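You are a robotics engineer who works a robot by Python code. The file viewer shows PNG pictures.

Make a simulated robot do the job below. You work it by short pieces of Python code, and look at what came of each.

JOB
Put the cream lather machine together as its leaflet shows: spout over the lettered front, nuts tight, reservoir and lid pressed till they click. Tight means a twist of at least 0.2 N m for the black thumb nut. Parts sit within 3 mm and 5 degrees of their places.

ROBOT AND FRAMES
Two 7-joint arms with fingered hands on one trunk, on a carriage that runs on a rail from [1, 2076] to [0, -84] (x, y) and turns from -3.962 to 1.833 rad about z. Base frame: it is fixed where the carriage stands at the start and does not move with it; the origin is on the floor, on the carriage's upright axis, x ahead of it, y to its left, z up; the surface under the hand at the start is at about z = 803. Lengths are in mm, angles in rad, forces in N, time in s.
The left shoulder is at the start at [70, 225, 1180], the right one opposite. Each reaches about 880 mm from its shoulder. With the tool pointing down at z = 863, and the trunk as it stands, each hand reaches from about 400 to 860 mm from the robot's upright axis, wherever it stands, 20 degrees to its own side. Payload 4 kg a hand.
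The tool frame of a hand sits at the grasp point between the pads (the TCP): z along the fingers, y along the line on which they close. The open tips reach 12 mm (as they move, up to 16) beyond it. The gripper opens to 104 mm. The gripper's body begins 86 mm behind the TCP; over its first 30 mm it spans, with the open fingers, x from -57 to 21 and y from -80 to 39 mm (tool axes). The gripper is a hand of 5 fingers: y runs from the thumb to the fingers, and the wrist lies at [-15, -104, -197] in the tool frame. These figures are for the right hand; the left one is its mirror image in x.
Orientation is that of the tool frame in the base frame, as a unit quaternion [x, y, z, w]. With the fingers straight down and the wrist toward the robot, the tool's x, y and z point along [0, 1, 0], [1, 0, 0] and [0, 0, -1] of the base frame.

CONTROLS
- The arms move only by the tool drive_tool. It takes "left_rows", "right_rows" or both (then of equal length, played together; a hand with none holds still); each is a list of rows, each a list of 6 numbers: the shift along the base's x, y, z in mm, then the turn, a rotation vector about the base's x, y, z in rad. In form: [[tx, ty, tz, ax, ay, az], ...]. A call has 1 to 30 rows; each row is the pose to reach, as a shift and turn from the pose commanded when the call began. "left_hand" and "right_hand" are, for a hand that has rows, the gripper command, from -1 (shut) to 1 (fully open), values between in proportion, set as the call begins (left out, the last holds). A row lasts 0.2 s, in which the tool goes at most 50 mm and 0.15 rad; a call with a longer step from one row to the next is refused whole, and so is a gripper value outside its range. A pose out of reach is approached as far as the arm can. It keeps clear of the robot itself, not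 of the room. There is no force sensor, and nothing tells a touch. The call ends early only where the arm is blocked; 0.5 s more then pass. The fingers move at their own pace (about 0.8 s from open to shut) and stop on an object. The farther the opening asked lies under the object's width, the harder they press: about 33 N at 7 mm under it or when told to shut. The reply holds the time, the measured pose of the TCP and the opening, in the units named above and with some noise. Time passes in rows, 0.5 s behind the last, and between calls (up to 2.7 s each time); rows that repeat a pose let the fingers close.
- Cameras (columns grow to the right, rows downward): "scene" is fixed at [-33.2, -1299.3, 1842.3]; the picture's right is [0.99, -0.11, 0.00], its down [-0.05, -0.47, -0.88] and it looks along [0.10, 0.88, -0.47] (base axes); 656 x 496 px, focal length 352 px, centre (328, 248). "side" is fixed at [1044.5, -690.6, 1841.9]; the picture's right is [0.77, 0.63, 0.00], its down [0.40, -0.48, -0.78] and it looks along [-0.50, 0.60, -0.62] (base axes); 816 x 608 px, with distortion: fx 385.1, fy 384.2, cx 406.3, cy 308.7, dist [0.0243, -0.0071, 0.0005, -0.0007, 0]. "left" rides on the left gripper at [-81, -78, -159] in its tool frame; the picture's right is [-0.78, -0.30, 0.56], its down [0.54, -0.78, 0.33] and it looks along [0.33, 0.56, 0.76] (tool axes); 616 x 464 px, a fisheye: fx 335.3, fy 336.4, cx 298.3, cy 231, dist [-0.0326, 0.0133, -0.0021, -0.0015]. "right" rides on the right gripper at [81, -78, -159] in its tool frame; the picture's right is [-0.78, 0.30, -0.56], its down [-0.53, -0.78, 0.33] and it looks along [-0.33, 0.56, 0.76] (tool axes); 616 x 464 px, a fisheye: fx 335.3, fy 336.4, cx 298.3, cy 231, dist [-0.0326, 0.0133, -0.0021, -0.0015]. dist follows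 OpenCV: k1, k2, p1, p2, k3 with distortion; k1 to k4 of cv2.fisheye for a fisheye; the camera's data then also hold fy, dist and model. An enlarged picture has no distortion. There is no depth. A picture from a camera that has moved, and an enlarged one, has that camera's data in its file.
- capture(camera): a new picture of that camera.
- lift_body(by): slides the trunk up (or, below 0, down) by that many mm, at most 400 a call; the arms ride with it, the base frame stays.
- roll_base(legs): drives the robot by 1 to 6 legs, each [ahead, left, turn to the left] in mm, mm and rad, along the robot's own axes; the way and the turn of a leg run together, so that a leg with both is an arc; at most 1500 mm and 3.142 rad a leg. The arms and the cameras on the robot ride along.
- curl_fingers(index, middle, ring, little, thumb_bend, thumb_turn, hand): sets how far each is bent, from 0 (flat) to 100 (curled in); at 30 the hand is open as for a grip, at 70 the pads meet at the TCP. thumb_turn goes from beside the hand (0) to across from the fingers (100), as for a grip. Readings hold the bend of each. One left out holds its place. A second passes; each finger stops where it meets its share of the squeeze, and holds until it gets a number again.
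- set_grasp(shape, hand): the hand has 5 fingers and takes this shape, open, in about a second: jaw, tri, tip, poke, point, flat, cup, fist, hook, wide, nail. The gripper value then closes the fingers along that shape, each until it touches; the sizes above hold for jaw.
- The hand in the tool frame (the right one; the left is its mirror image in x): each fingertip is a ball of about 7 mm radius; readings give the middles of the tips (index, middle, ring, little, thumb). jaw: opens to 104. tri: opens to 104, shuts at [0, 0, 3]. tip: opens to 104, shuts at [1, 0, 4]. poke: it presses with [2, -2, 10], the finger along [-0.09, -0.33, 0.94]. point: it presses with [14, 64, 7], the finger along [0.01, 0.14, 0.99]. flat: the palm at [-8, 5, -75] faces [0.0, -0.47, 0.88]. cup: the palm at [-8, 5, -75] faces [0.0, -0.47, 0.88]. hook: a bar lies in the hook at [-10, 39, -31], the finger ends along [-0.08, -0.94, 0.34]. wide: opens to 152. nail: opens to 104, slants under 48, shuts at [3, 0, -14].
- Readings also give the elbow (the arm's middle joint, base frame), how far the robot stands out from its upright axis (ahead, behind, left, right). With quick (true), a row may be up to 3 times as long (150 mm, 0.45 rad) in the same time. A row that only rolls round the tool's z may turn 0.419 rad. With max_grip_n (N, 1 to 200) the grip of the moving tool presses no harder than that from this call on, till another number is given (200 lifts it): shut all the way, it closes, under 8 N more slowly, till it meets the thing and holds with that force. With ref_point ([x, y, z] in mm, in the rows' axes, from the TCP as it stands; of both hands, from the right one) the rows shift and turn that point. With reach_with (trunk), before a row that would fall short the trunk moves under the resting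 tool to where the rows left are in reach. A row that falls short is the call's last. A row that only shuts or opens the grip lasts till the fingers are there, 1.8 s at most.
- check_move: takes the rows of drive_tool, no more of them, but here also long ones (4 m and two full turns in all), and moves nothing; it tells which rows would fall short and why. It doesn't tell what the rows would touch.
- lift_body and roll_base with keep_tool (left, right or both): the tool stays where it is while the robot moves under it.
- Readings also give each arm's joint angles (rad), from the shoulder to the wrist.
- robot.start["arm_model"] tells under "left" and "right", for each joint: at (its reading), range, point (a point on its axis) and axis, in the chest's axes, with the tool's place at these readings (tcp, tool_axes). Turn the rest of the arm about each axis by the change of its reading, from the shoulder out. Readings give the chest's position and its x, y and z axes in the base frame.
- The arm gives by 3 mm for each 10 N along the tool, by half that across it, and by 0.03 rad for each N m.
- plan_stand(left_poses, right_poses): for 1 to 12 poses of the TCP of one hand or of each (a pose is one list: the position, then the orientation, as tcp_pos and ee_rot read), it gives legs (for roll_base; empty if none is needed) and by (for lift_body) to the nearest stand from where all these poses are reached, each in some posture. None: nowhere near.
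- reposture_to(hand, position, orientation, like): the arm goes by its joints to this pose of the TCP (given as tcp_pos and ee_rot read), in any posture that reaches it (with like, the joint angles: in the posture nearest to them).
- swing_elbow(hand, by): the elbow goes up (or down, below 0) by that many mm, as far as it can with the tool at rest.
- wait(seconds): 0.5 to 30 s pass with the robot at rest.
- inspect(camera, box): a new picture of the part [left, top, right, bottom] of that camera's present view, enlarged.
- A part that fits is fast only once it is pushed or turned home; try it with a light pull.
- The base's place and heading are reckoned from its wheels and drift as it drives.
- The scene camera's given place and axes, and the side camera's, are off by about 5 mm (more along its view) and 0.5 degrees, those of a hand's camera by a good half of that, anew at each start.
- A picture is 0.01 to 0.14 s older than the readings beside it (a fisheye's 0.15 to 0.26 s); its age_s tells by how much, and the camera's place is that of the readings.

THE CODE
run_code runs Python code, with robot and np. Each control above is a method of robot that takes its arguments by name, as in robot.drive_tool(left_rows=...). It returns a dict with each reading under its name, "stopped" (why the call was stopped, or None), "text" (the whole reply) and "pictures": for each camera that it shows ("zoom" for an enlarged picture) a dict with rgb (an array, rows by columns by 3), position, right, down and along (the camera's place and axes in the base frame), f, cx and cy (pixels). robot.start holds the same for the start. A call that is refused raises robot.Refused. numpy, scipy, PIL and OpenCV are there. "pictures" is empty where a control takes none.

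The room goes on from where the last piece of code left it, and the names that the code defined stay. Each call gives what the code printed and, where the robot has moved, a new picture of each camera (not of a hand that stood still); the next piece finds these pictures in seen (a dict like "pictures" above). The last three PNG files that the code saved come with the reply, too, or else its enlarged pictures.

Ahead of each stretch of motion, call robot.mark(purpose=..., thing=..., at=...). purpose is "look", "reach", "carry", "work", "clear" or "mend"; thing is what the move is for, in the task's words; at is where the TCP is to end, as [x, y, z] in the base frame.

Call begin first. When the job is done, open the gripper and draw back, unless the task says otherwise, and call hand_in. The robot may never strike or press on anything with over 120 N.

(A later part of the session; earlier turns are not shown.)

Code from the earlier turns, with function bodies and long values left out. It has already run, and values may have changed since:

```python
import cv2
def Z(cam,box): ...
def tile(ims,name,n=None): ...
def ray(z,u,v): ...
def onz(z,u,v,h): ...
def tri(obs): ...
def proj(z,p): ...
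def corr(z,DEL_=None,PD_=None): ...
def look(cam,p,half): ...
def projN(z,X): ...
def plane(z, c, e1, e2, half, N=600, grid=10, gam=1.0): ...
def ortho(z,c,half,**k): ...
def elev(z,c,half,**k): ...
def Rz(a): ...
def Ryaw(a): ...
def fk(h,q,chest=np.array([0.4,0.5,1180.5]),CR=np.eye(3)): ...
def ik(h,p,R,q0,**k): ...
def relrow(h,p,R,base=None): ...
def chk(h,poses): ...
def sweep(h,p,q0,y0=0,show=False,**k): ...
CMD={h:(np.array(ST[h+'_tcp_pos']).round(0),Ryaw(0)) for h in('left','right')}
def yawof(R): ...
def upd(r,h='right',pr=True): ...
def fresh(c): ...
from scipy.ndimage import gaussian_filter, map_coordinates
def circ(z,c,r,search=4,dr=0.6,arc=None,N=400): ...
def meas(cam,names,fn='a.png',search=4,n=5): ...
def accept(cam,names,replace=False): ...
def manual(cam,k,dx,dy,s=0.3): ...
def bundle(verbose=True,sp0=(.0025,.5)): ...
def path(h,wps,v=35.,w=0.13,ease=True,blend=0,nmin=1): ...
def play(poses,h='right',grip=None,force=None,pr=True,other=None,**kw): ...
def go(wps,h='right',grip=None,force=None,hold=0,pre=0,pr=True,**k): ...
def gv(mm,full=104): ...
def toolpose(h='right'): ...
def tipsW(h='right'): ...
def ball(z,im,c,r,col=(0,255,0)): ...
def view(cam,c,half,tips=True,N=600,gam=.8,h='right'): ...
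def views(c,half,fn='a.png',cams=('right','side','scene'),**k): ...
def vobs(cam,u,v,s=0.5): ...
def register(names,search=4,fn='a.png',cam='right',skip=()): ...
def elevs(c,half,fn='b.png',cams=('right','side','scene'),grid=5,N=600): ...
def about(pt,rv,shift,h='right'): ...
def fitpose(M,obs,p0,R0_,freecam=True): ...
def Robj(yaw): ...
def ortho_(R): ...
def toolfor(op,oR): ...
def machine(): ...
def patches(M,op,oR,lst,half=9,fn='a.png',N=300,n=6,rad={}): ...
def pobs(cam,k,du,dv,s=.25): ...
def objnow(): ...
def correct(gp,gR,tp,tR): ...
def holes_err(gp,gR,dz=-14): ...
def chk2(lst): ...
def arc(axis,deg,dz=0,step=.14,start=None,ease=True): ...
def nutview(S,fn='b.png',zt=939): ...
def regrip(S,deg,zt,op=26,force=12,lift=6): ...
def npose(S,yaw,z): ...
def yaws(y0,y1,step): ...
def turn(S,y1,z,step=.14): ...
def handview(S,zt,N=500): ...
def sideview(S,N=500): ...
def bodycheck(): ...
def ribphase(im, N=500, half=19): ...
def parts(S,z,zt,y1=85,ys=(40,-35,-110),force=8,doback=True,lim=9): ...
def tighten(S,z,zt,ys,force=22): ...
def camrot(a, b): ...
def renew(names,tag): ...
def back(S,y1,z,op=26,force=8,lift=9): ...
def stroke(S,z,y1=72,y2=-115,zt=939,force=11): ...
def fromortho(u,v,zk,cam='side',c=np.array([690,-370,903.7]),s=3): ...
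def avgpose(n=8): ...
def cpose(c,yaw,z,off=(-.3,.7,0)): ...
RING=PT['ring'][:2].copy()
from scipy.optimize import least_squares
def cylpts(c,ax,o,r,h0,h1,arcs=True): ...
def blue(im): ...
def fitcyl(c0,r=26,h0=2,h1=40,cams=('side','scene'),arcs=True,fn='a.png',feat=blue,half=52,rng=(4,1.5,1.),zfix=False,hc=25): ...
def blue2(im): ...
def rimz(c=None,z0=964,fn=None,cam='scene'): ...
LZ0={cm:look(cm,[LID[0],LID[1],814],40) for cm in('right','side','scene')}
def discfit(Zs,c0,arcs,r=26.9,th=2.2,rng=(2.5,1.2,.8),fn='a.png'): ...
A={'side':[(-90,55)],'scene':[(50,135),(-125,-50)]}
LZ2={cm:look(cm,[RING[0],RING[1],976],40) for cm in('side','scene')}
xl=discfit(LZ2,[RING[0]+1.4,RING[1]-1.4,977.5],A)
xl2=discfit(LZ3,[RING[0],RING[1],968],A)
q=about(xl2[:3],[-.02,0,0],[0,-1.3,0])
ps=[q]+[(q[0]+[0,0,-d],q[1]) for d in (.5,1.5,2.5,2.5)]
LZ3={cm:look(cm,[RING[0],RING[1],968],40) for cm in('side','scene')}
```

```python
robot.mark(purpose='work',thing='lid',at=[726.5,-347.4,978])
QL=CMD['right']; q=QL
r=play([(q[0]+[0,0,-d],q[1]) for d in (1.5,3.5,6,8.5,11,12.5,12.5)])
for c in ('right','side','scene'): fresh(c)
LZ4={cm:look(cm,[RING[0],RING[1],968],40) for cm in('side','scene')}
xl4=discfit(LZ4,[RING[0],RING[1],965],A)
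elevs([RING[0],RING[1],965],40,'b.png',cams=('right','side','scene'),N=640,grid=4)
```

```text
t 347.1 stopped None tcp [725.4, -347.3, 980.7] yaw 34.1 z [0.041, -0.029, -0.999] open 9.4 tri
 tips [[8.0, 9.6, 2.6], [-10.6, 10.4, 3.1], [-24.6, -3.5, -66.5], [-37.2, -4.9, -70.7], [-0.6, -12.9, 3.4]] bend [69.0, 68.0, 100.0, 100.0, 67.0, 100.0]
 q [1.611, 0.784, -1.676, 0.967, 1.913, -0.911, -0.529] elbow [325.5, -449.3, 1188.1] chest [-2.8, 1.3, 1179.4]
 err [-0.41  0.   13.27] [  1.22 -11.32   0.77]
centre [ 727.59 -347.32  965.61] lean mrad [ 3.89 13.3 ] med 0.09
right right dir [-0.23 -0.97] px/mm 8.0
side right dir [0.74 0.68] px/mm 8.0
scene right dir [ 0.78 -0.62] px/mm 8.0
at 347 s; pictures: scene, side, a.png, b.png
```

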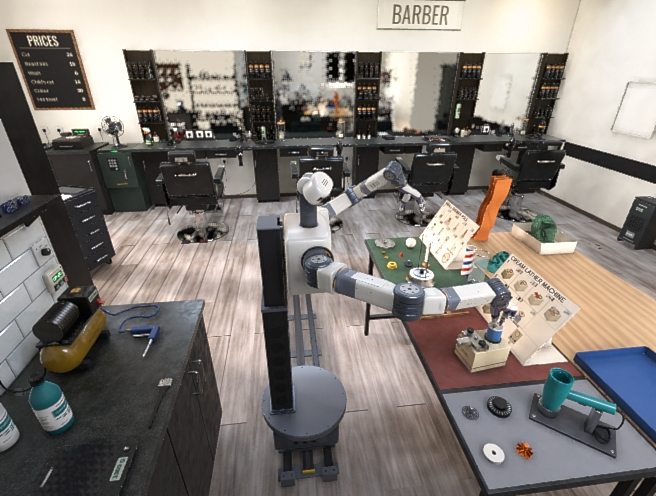

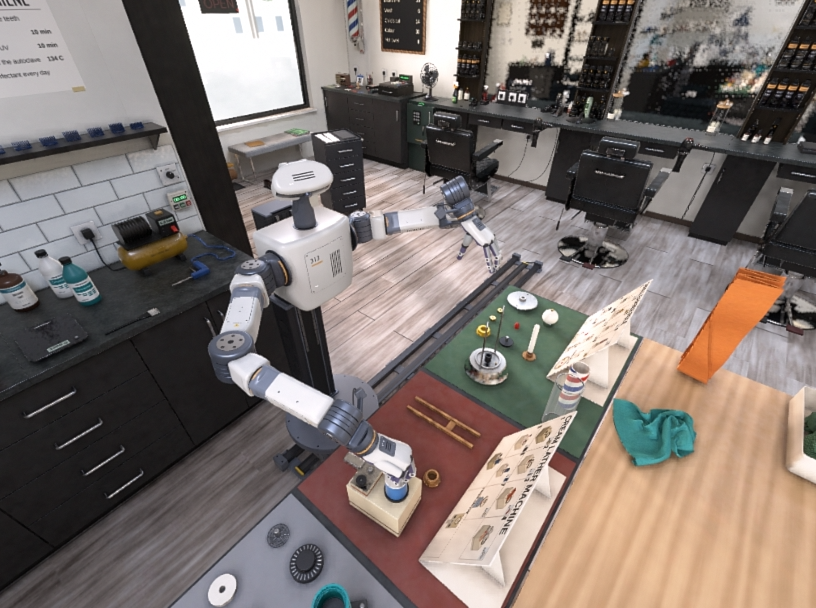

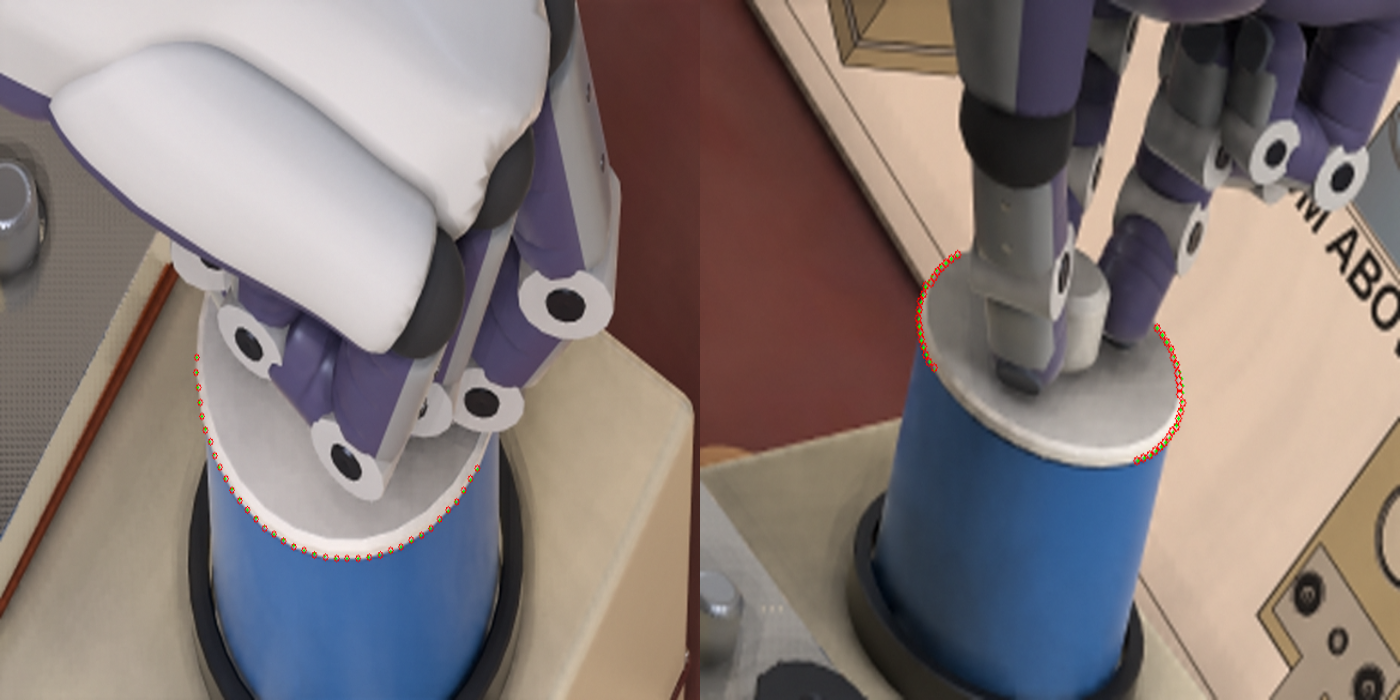

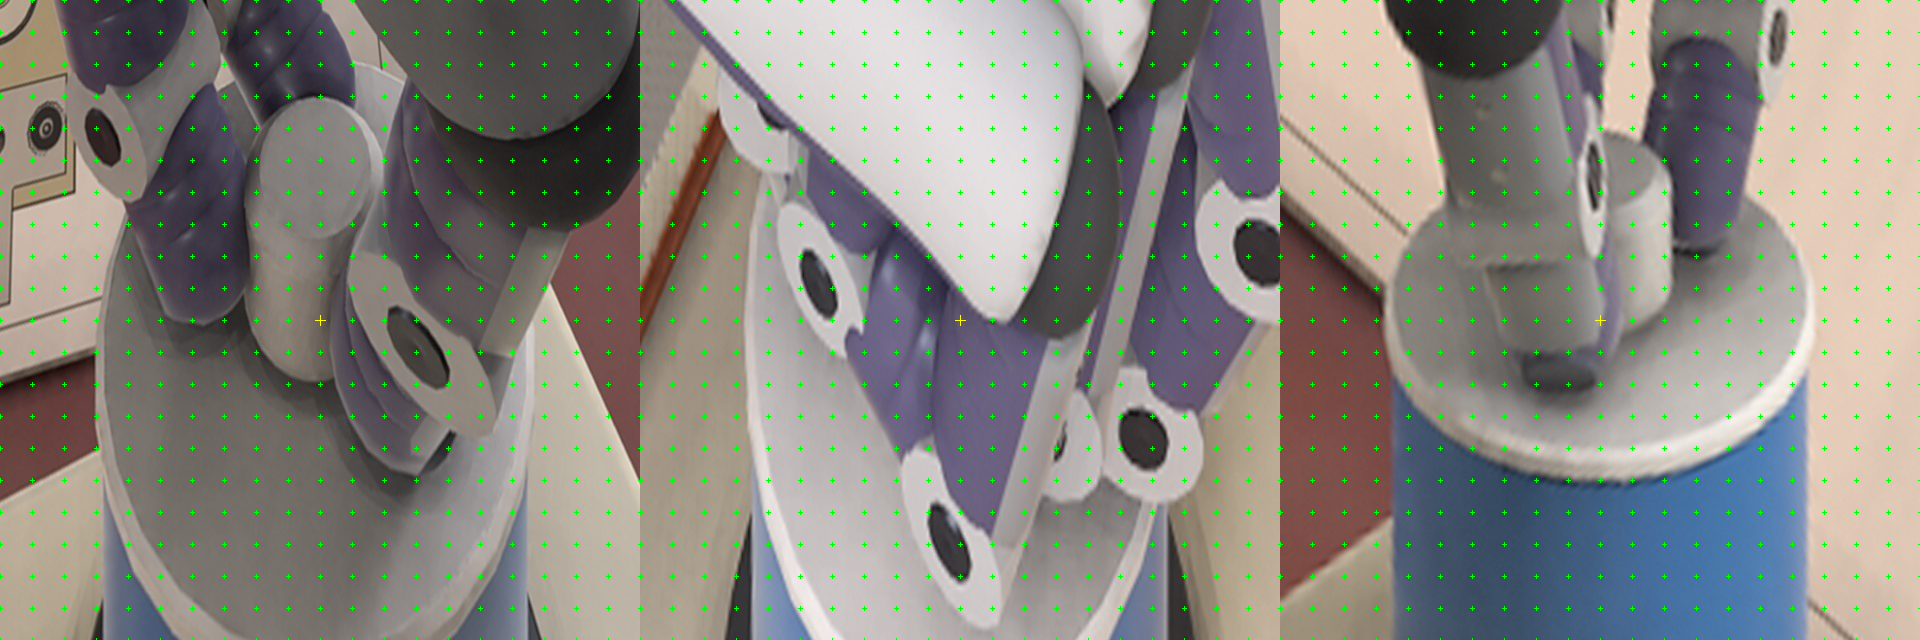

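```python
robot.mark(purpose='work',thing='lid',at=[726.5,-347.4,982])
q=QL
r=play([(q[0]+[0,0,-d],q[1]) for d in (7,3,.5,-1.6,-1.6)])
for c in ('right','side','scene'): fresh(c)
LZ5={cm:look(cm,[RING[0],RING[1],968],40) for cm in('side','scene')}
xl5=discfit(LZ5,[RING[0],RING[1],966],A)
elevs([RING[0],RING[1],965],40,'b.png',cams=('right','side','scene'),N=640,grid=4)
```

```text
t 348.6 stopped None tcp [726.1, -348.6, 980.9] yaw 34.2 z [0.031, -0.032, -0.999] open 8.0 tri
 tips [[9.0, 11.1, 4.7], [-8.8, 10.4, 3.7], [-24.6, -3.5, -66.5], [-37.2, -4.9, -70.7], [-1.8, -14.6, 2.6]] bend [68.0, 67.0, 100.0, 100.0, 68.0, 100.0]
 q [1.625, 0.787, -1.7, 0.976, 1.925, -0.913, -0.525] elbow [322.9, -449.9, 1191.2] chest [0.5, -0.1, 1181.4]
 err [ 0.29 -1.3  -0.63] [-2.13 -0.49  2.32]
centre [ 727.22 -348.14  965.8 ] lean mrad [ 0.92 10.5 ] med 0.10
right right dir [-0.22 -0.97] px/mm 8.0
side right dir [0.74 0.68] px/mm 8.0
scene right dir [ 0.78 -0.62] px/mm 8.0
at 349 s; pictures: scene, side, a.png, b.png
```

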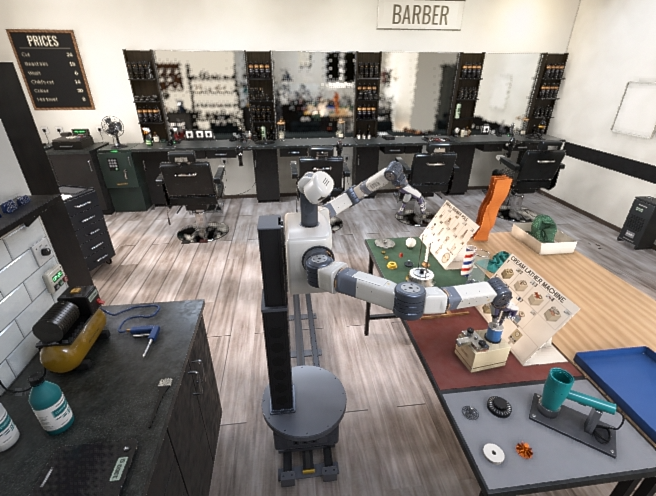

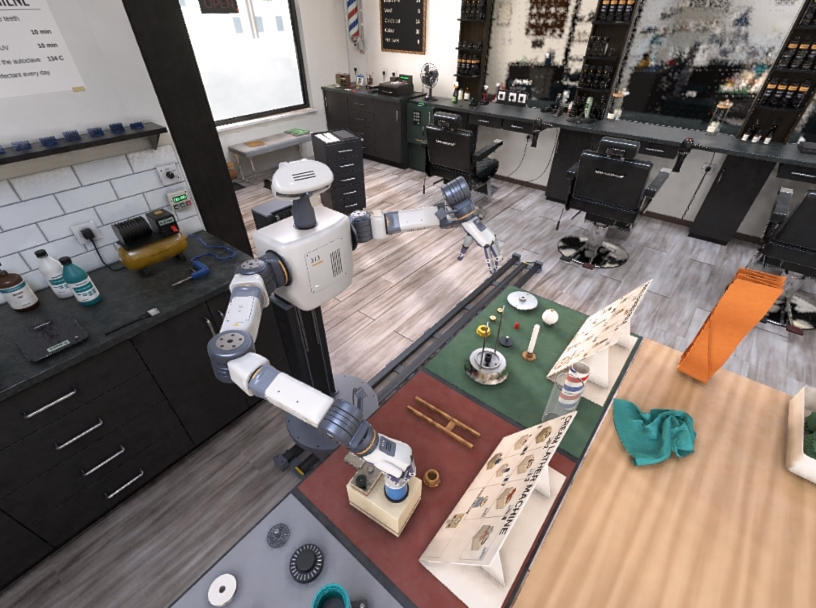

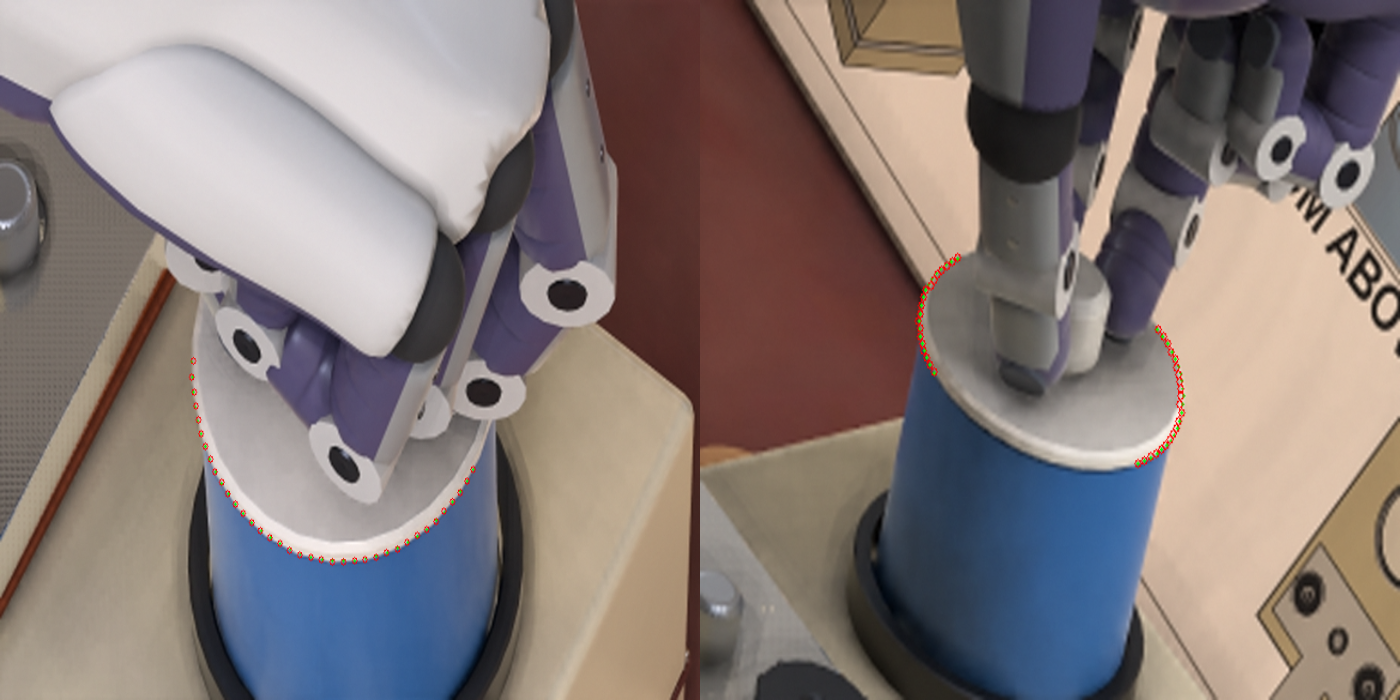

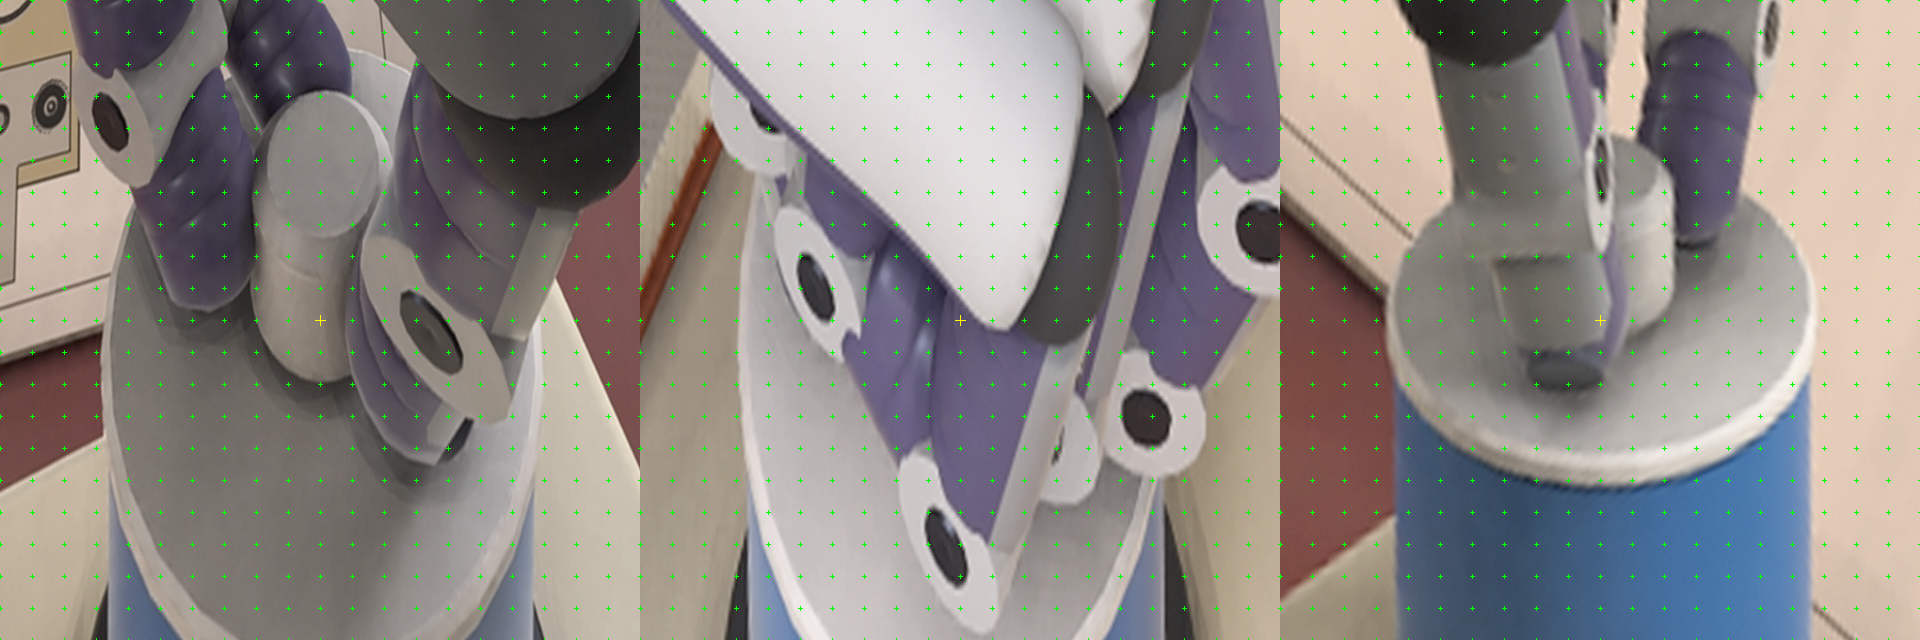

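```python
meas('scene',['stud1top','stud2top'],'a.png',search=3); meas('side',['stud2top'],'a.png',search=3)
ims=[]
for cm in('side','scene'):
    a,b=LZ4[cm]['rgb'],LZ5[cm]['rgb']; assert a.shape==b.shape
    ga,gb=[cv2.cvtColor(x,cv2.COLOR_RGB2GRAY) for x in(a,b)]
    ims.append(cv2.resize(np.dstack([ga,gb,gb]),(800,800)))
tile(ims,'b.png')
```

```text
stud1top [0.15 0.05] r 2.10; stud2top [0.05 0.  ] r 2.10; 
stud2top [ 0.   -0.05] r 2.00;
at 349 s; pictures: a.png, b.png
```

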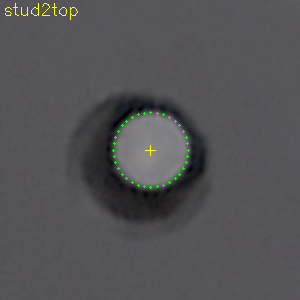

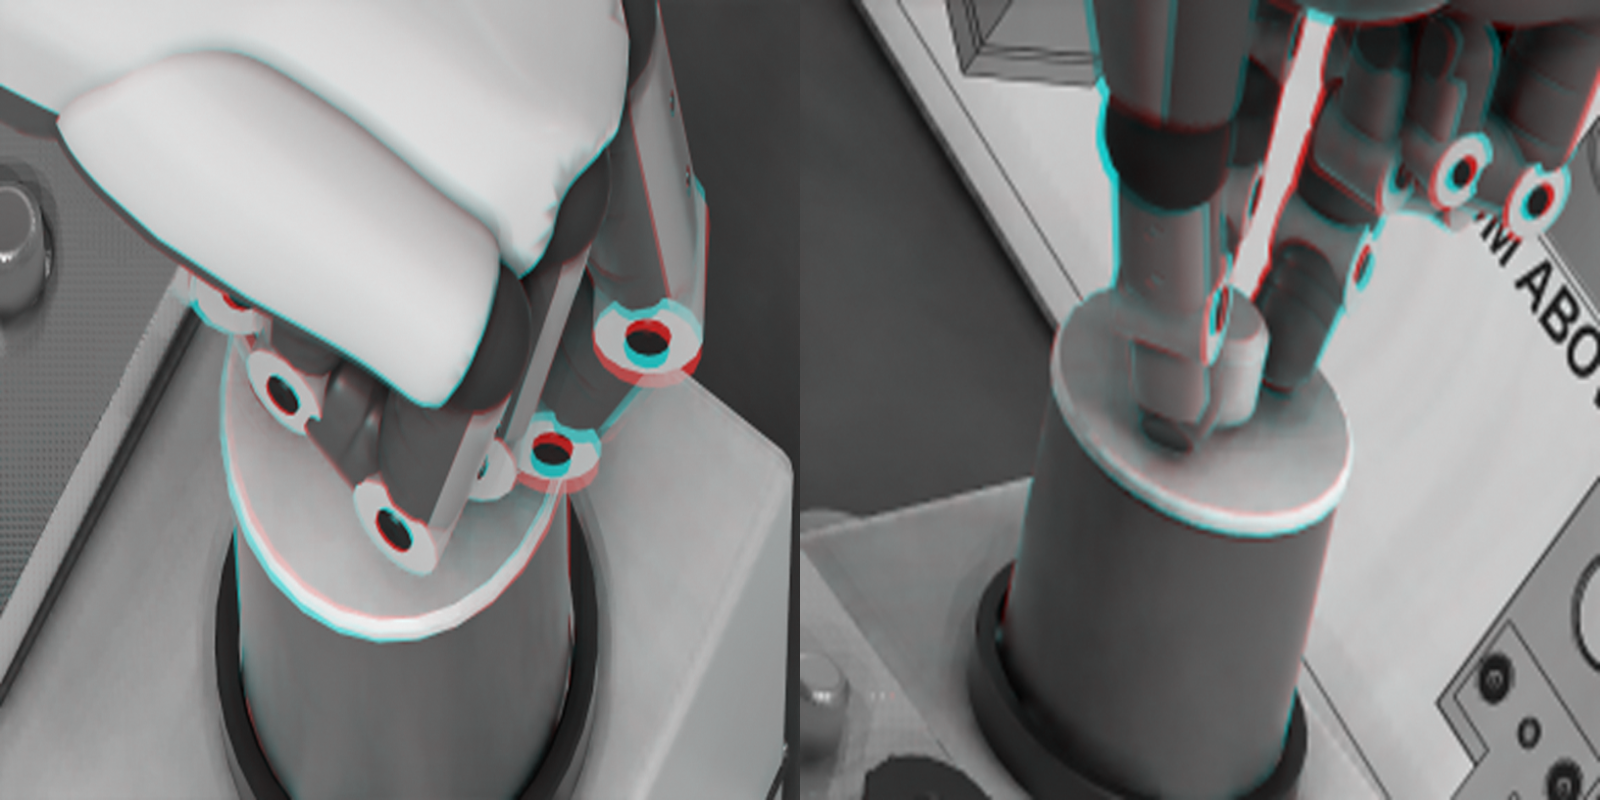

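```python
robot.mark(purpose='clear',thing='lid',at=[726.5,-347.4,982])
ca=fresh('right')
r=play([CMD['right']],grip=gv(28))
for c in ('right','side','scene'): fresh(c)
LZ6={cm:look(cm,[RING[0],RING[1],968],40) for cm in('side','scene')}
xl6=discfit(LZ6,[RING[0],RING[1],966],A)
def ana(Za,Zb,fn):
    ims=[]
    for cm in('side','scene'):
        ga,gb=[cv2.cvtColor(x[cm]['rgb'],cv2.COLOR_RGB2GRAY) for x in(Za,Zb)]
        ims.append(cv2.resize(np.dstack([ga,gb,gb]),(800,800)))
    tile(ims,fn)
ana(LZ4,LZ6,'b.png'); ana(LZ5,LZ6,'c.png')
```

```text
t 350.1 stopped None tcp [726.2, -348.5, 981.1] yaw 34.2 z [0.031, -0.032, -0.999] open 28.8 tri
 tips [[9.0, 19.8, 4.1], [-8.4, 22.5, 4.8], [-25.4, -7.2, -57.0], [-36.9, -6.8, -62.9], [0.7, -21.5, 2.8]] bend [59.0, 59.0, 96.0, 97.0, 59.0, 100.0]
 q [1.625, 0.785, -1.7, 0.976, 1.925, -0.913, -0.527] elbow [322.9, -449.9, 1191.2] chest [0.5, -0.1, 1181.5]
 err [ 0.39 -1.2  -0.43] [-2.13 -0.49  2.32]
centre [ 727.23 -347.46  965.6 ] lean mrad [11.2  9.4] med 0.09
at 350 s; pictures: scene, right, side, a.png, b.png, c.png
```

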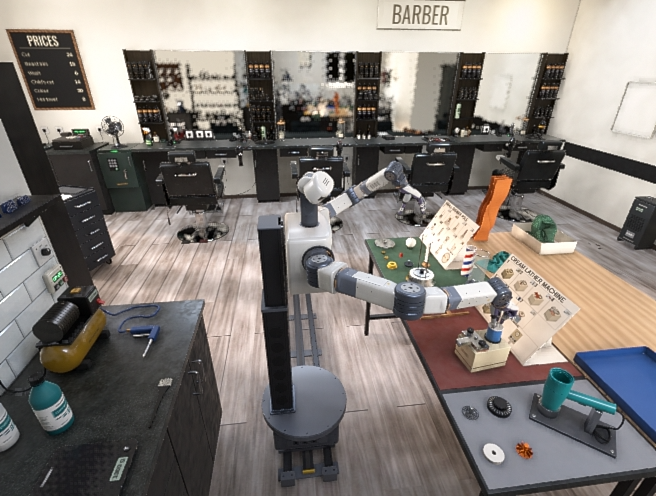

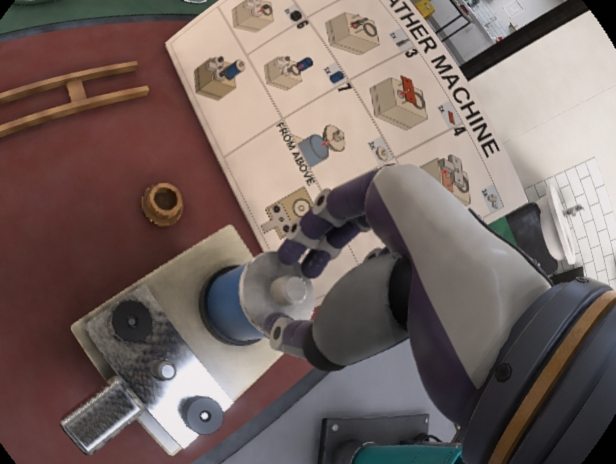

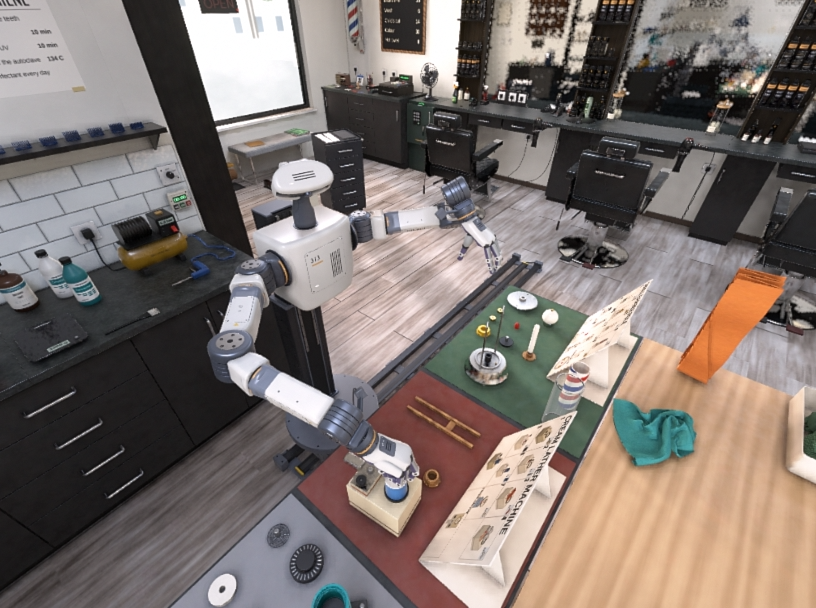

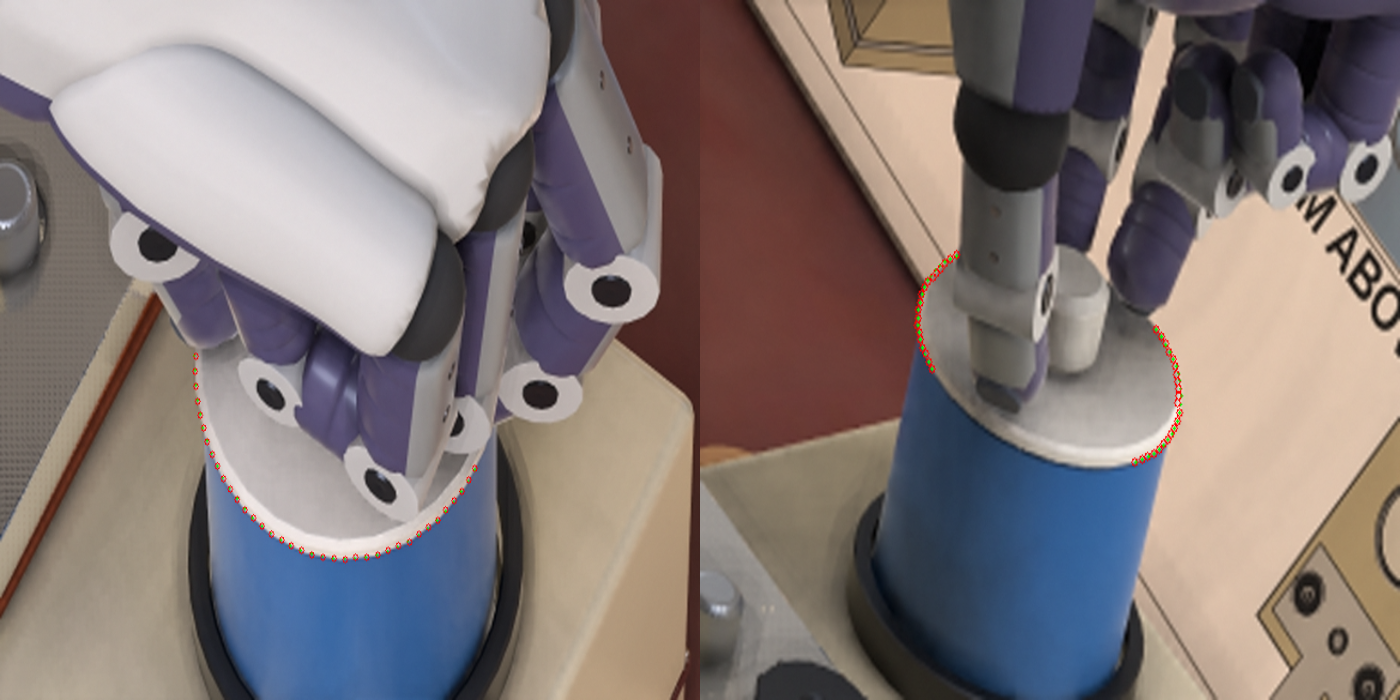

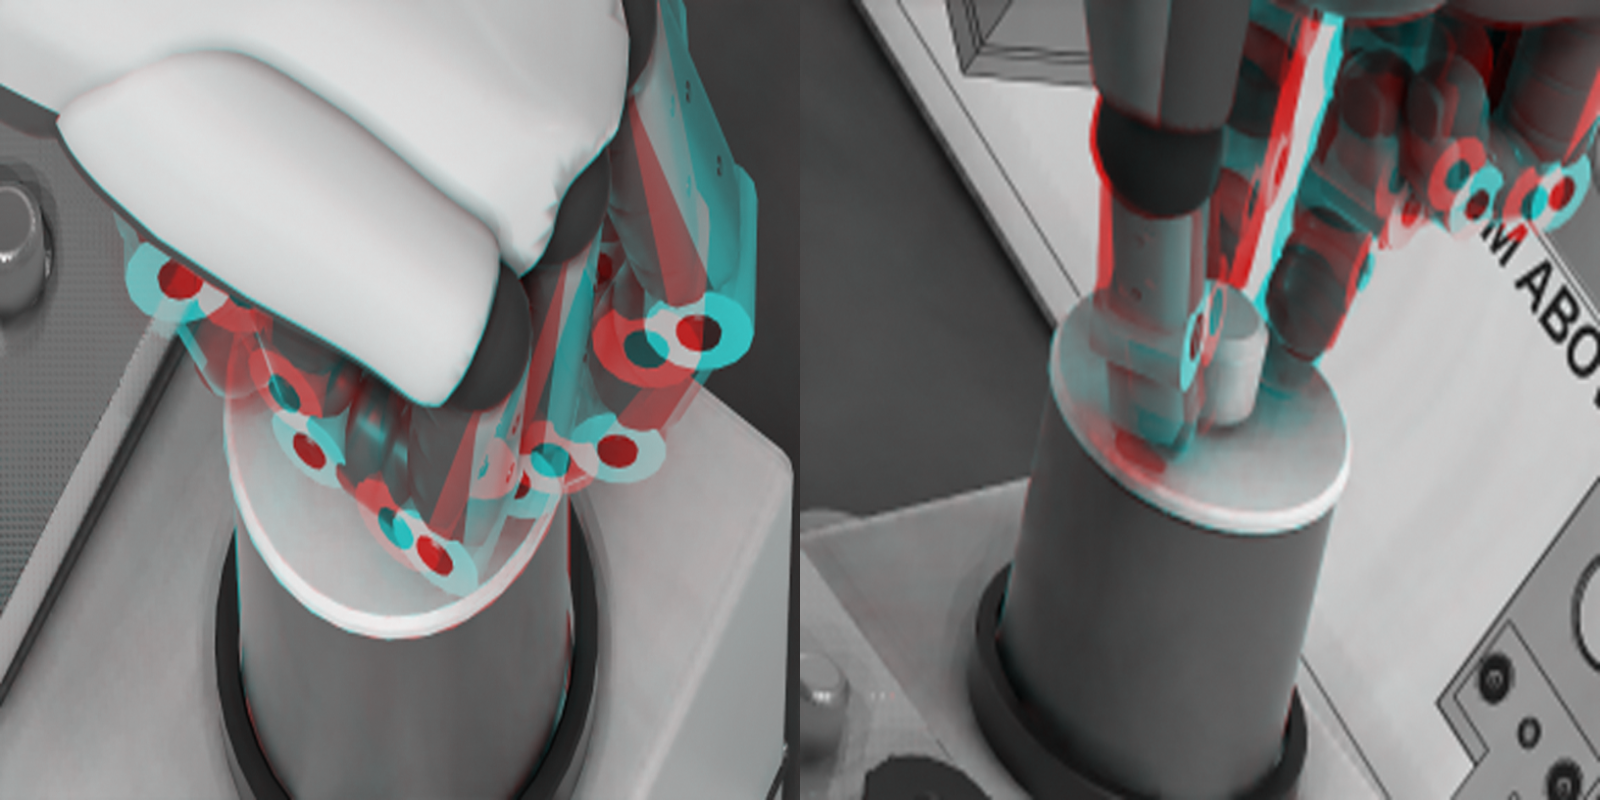

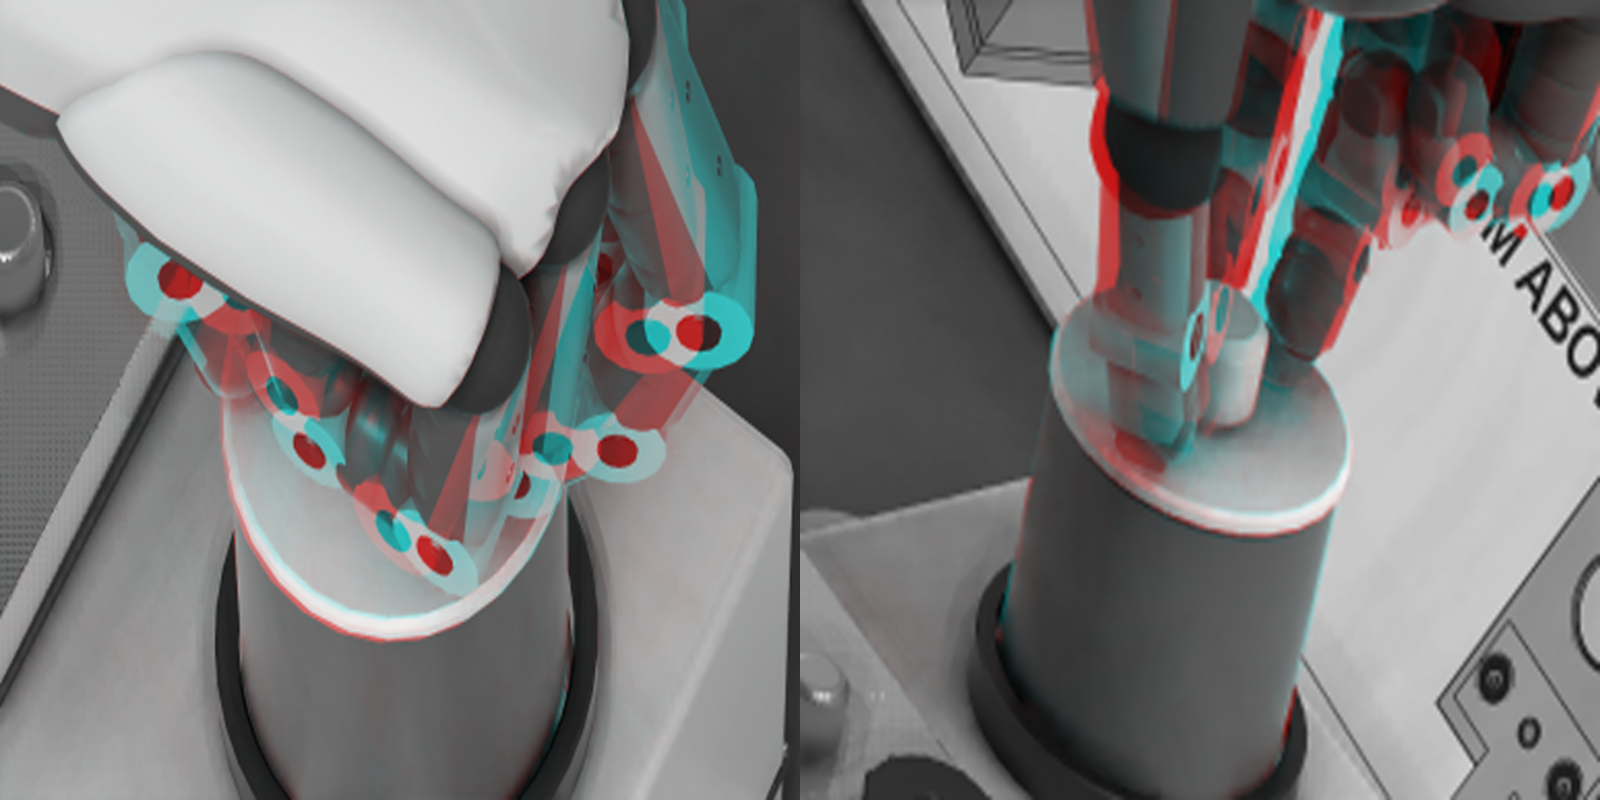

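```python
robot.mark(purpose='mend',thing='reservoir',at=[726.2,-348.2,985])
q=CMD['right']; QM=q
play([q],grip=-1,force=14,pr=False)
for c in ('side','scene'): fresh(c)
LZ7={cm:look(cm,[RING[0],RING[1],968],40) for cm in('side','scene')}; xl7=discfit(LZ7,[RING[0],RING[1],966],A)
r=play([(q[0]+[0,0,d],q[1]) for d in (1,2,3,3.5)])
for c in ('right','side','scene'): fresh(c)
LZ8={cm:look(cm,[RING[0],RING[1],968],40) for cm in('side','scene')}; xl8=discfit(LZ8,[RING[0],RING[1],967.5],A)
ana(LZ7,LZ8,'c.png')
elevs([RING[0],RING[1],940],55,'b.png',cams=('right','side','scene'),N=660,grid=5)
```

```text
centre [ 727.16 -347.63  966.98] lean mrad [11.34 11.04] med 0.07
t 353.3 stopped None tcp [725.4, -347.5, 986.2] yaw 34.2 z [0.031, -0.032, -0.999] open 10.5 tri
 tips [[9.2, 9.6, 3.8], [-9.5, 11.3, 4.3], [-25.3, -3.8, -65.6], [-37.2, -5.8, -70.1], [0.7, -13.0, 2.1]] bend [68.0, 67.0, 100.0, 100.0, 65.0, 100.0]
 q [1.632, 0.791, -1.698, 0.984, 1.922, -0.918, -0.52] elbow [326.5, -455.4, 1195.3] chest [0.7, -0.2, 1181.4]
 err [-0.41 -0.2   1.17] [-2.12 -0.45  3.26]
centre [ 726.58 -347.41  969.67] lean mrad [ 3.74 19.16] med 0.08
right right dir [-0.22 -0.98] px/mm 6.0
side right dir [0.74 0.68] px/mm 6.0
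scene right dir [ 0.78 -0.62] px/mm 6.0
at 353 s; pictures: scene, right, side, a.png, c.png, b.png
```

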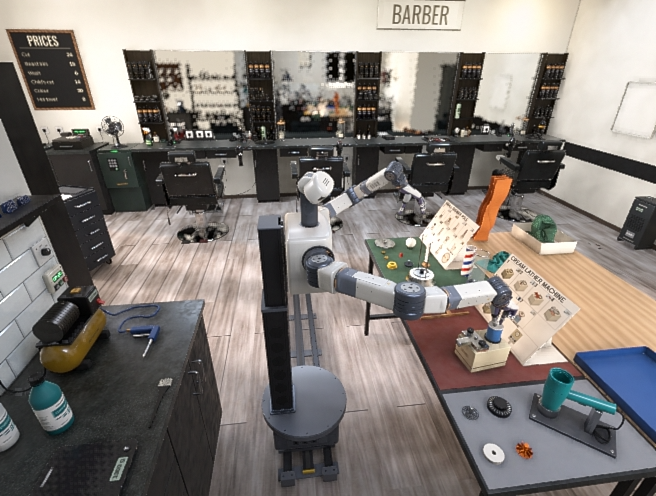

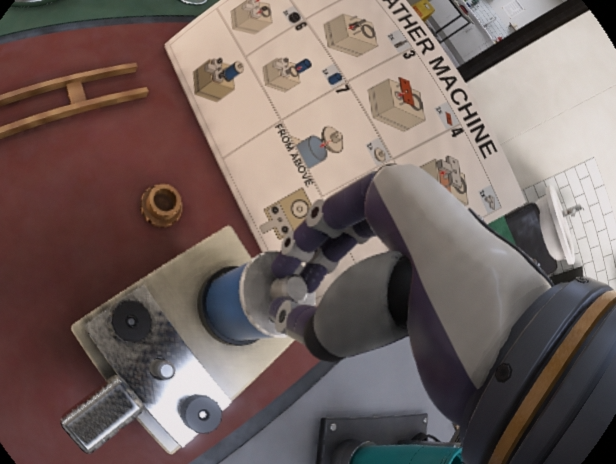

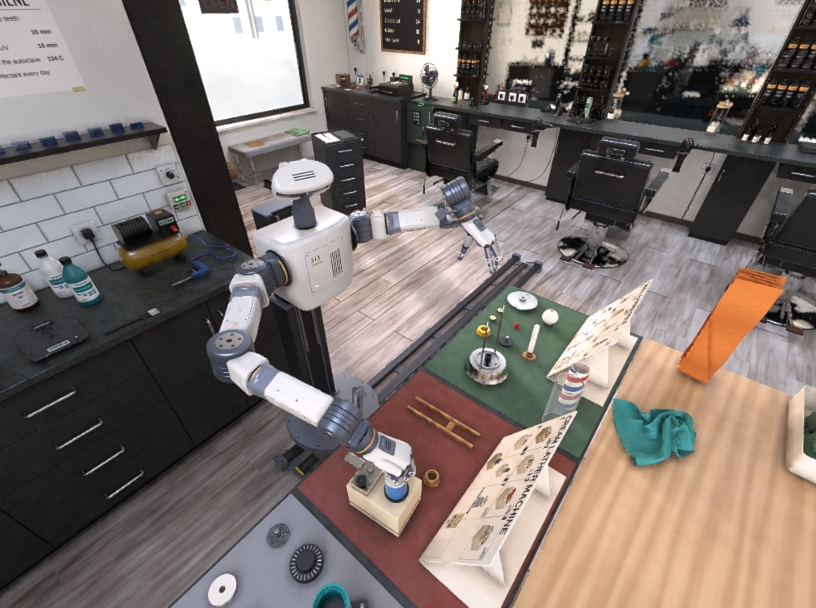

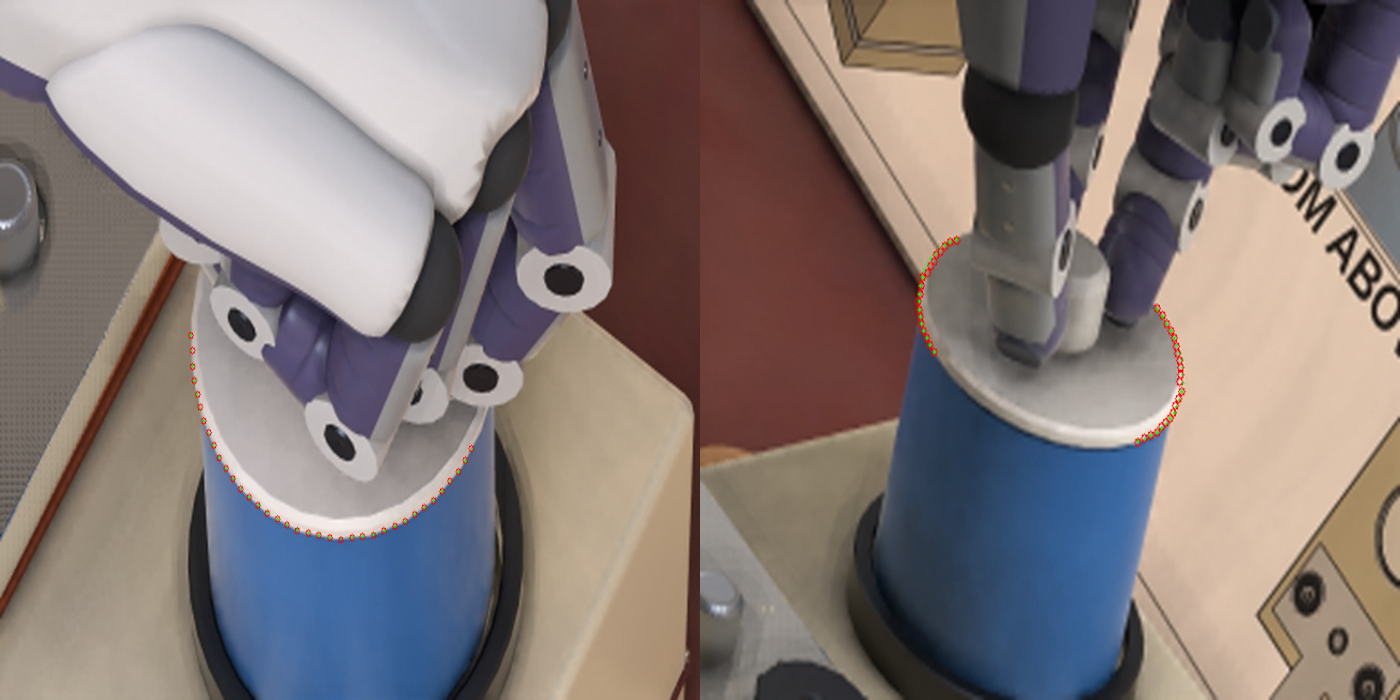

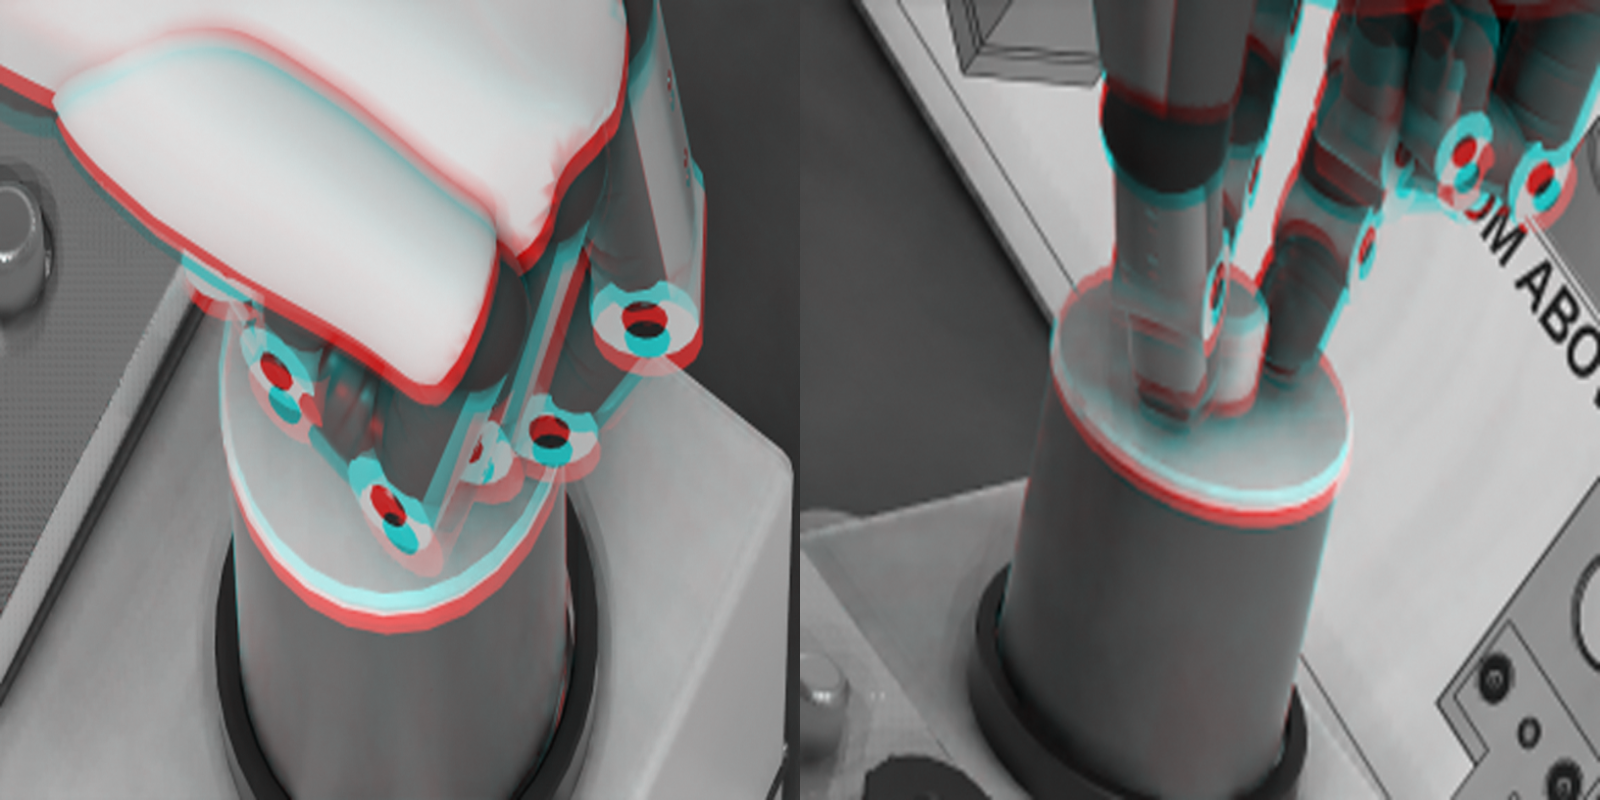

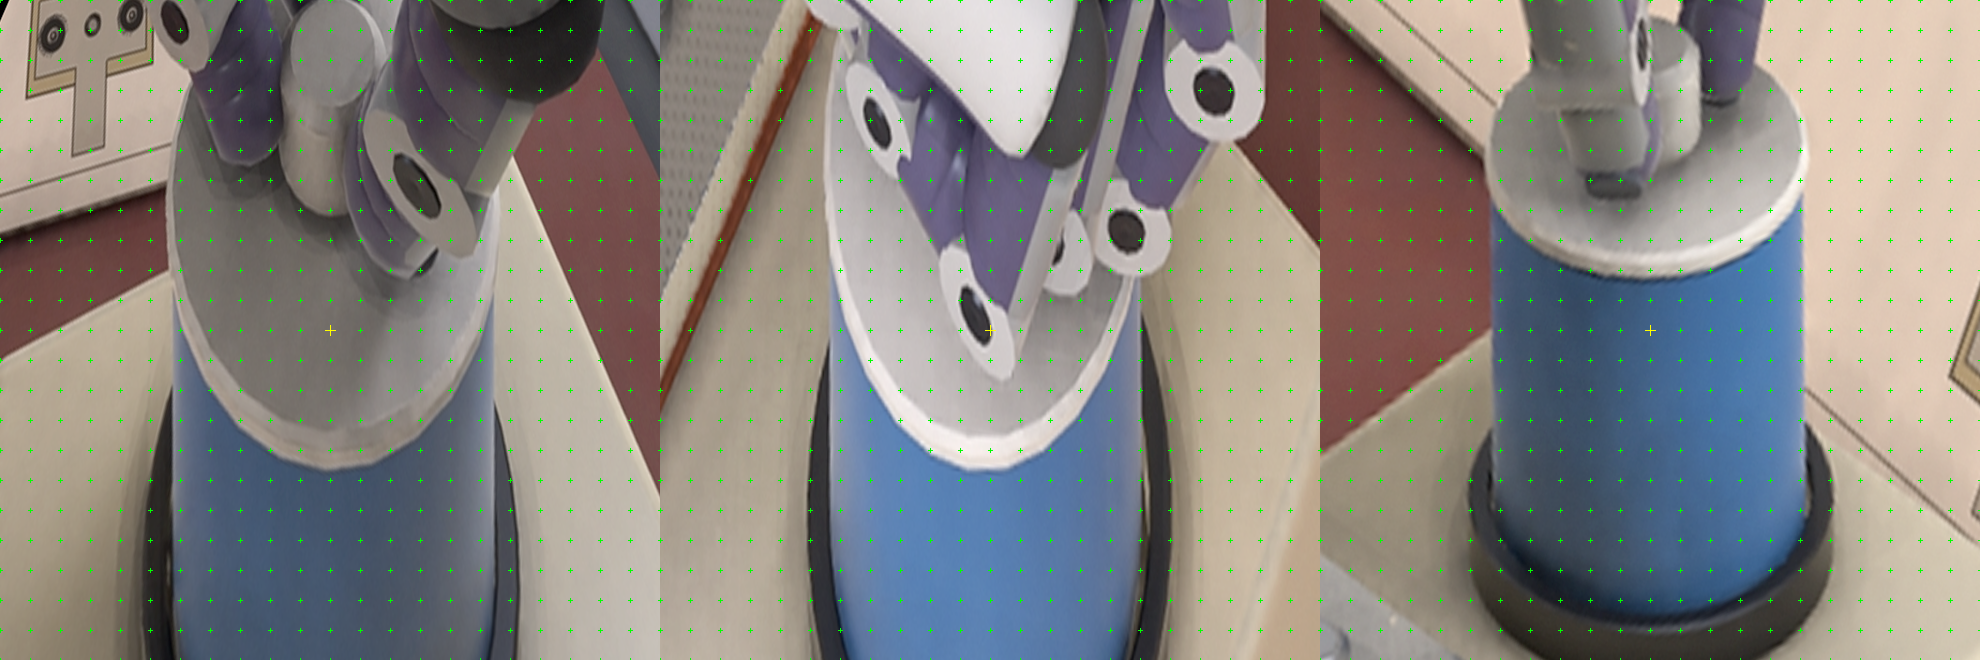

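```python
robot.mark(purpose='mend',thing='reservoir',at=[726.2,-347.5,997])
q=CMD['right']
r=play([(q[0]+[dx,0,d],q[1]) for dx,d in ((.4,2),(.7,6),(.7,10),(.7,11.5),(.7,11.5))])
for c in ('right','side','scene'): fresh(c)
LZ9={cm:look(cm,[RING[0],RING[1],975],42) for cm in('side','scene')}; xl9=discfit(LZ9,[RING[0],RING[1],981],A,fn='c.png')
xc=fitcyl([RING[0],RING[1],xl9[2]-62],feat=blue2,h1=46)
elevs([RING[0],RING[1],940],50,'b.png',cams=('side','scene'),N=900,grid=5)
```

```text
t 354.4 stopped None tcp [724.7, -348.9, 997.0] yaw 34.2 z [0.031, -0.03, -0.999] open 10.5 tri
 tips [[9.2, 9.6, 3.8], [-9.5, 11.3, 4.3], [-25.3, -3.8, -65.6], [-37.2, -5.8, -70.1], [0.7, -13.0, 2.1]] bend [68.0, 67.0, 100.0, 100.0, 65.0, 100.0]
 q [1.649, 0.787, -1.689, 0.976, 1.918, -0.942, -0.517] elbow [324.8, -453.1, 1198.4] chest [0.5, -0.2, 1181.5]
 err [-1.81 -1.6   0.47] [-0.35 -1.39  3.3 ]
centre [ 726.22 -348.28  981.53] lean mrad [25.61 25.36] med 0.08
bottom [ 724.95 -349.04  920.22] lean mrad [22.66 13.66] med res 0.08 [39, 46]
side right dir [0.74 0.68] px/mm 9.0
scene right dir [ 0.78 -0.62] px/mm 9.0
at 354 s; pictures: scene, right, side, c.png, a.png, b.png
```

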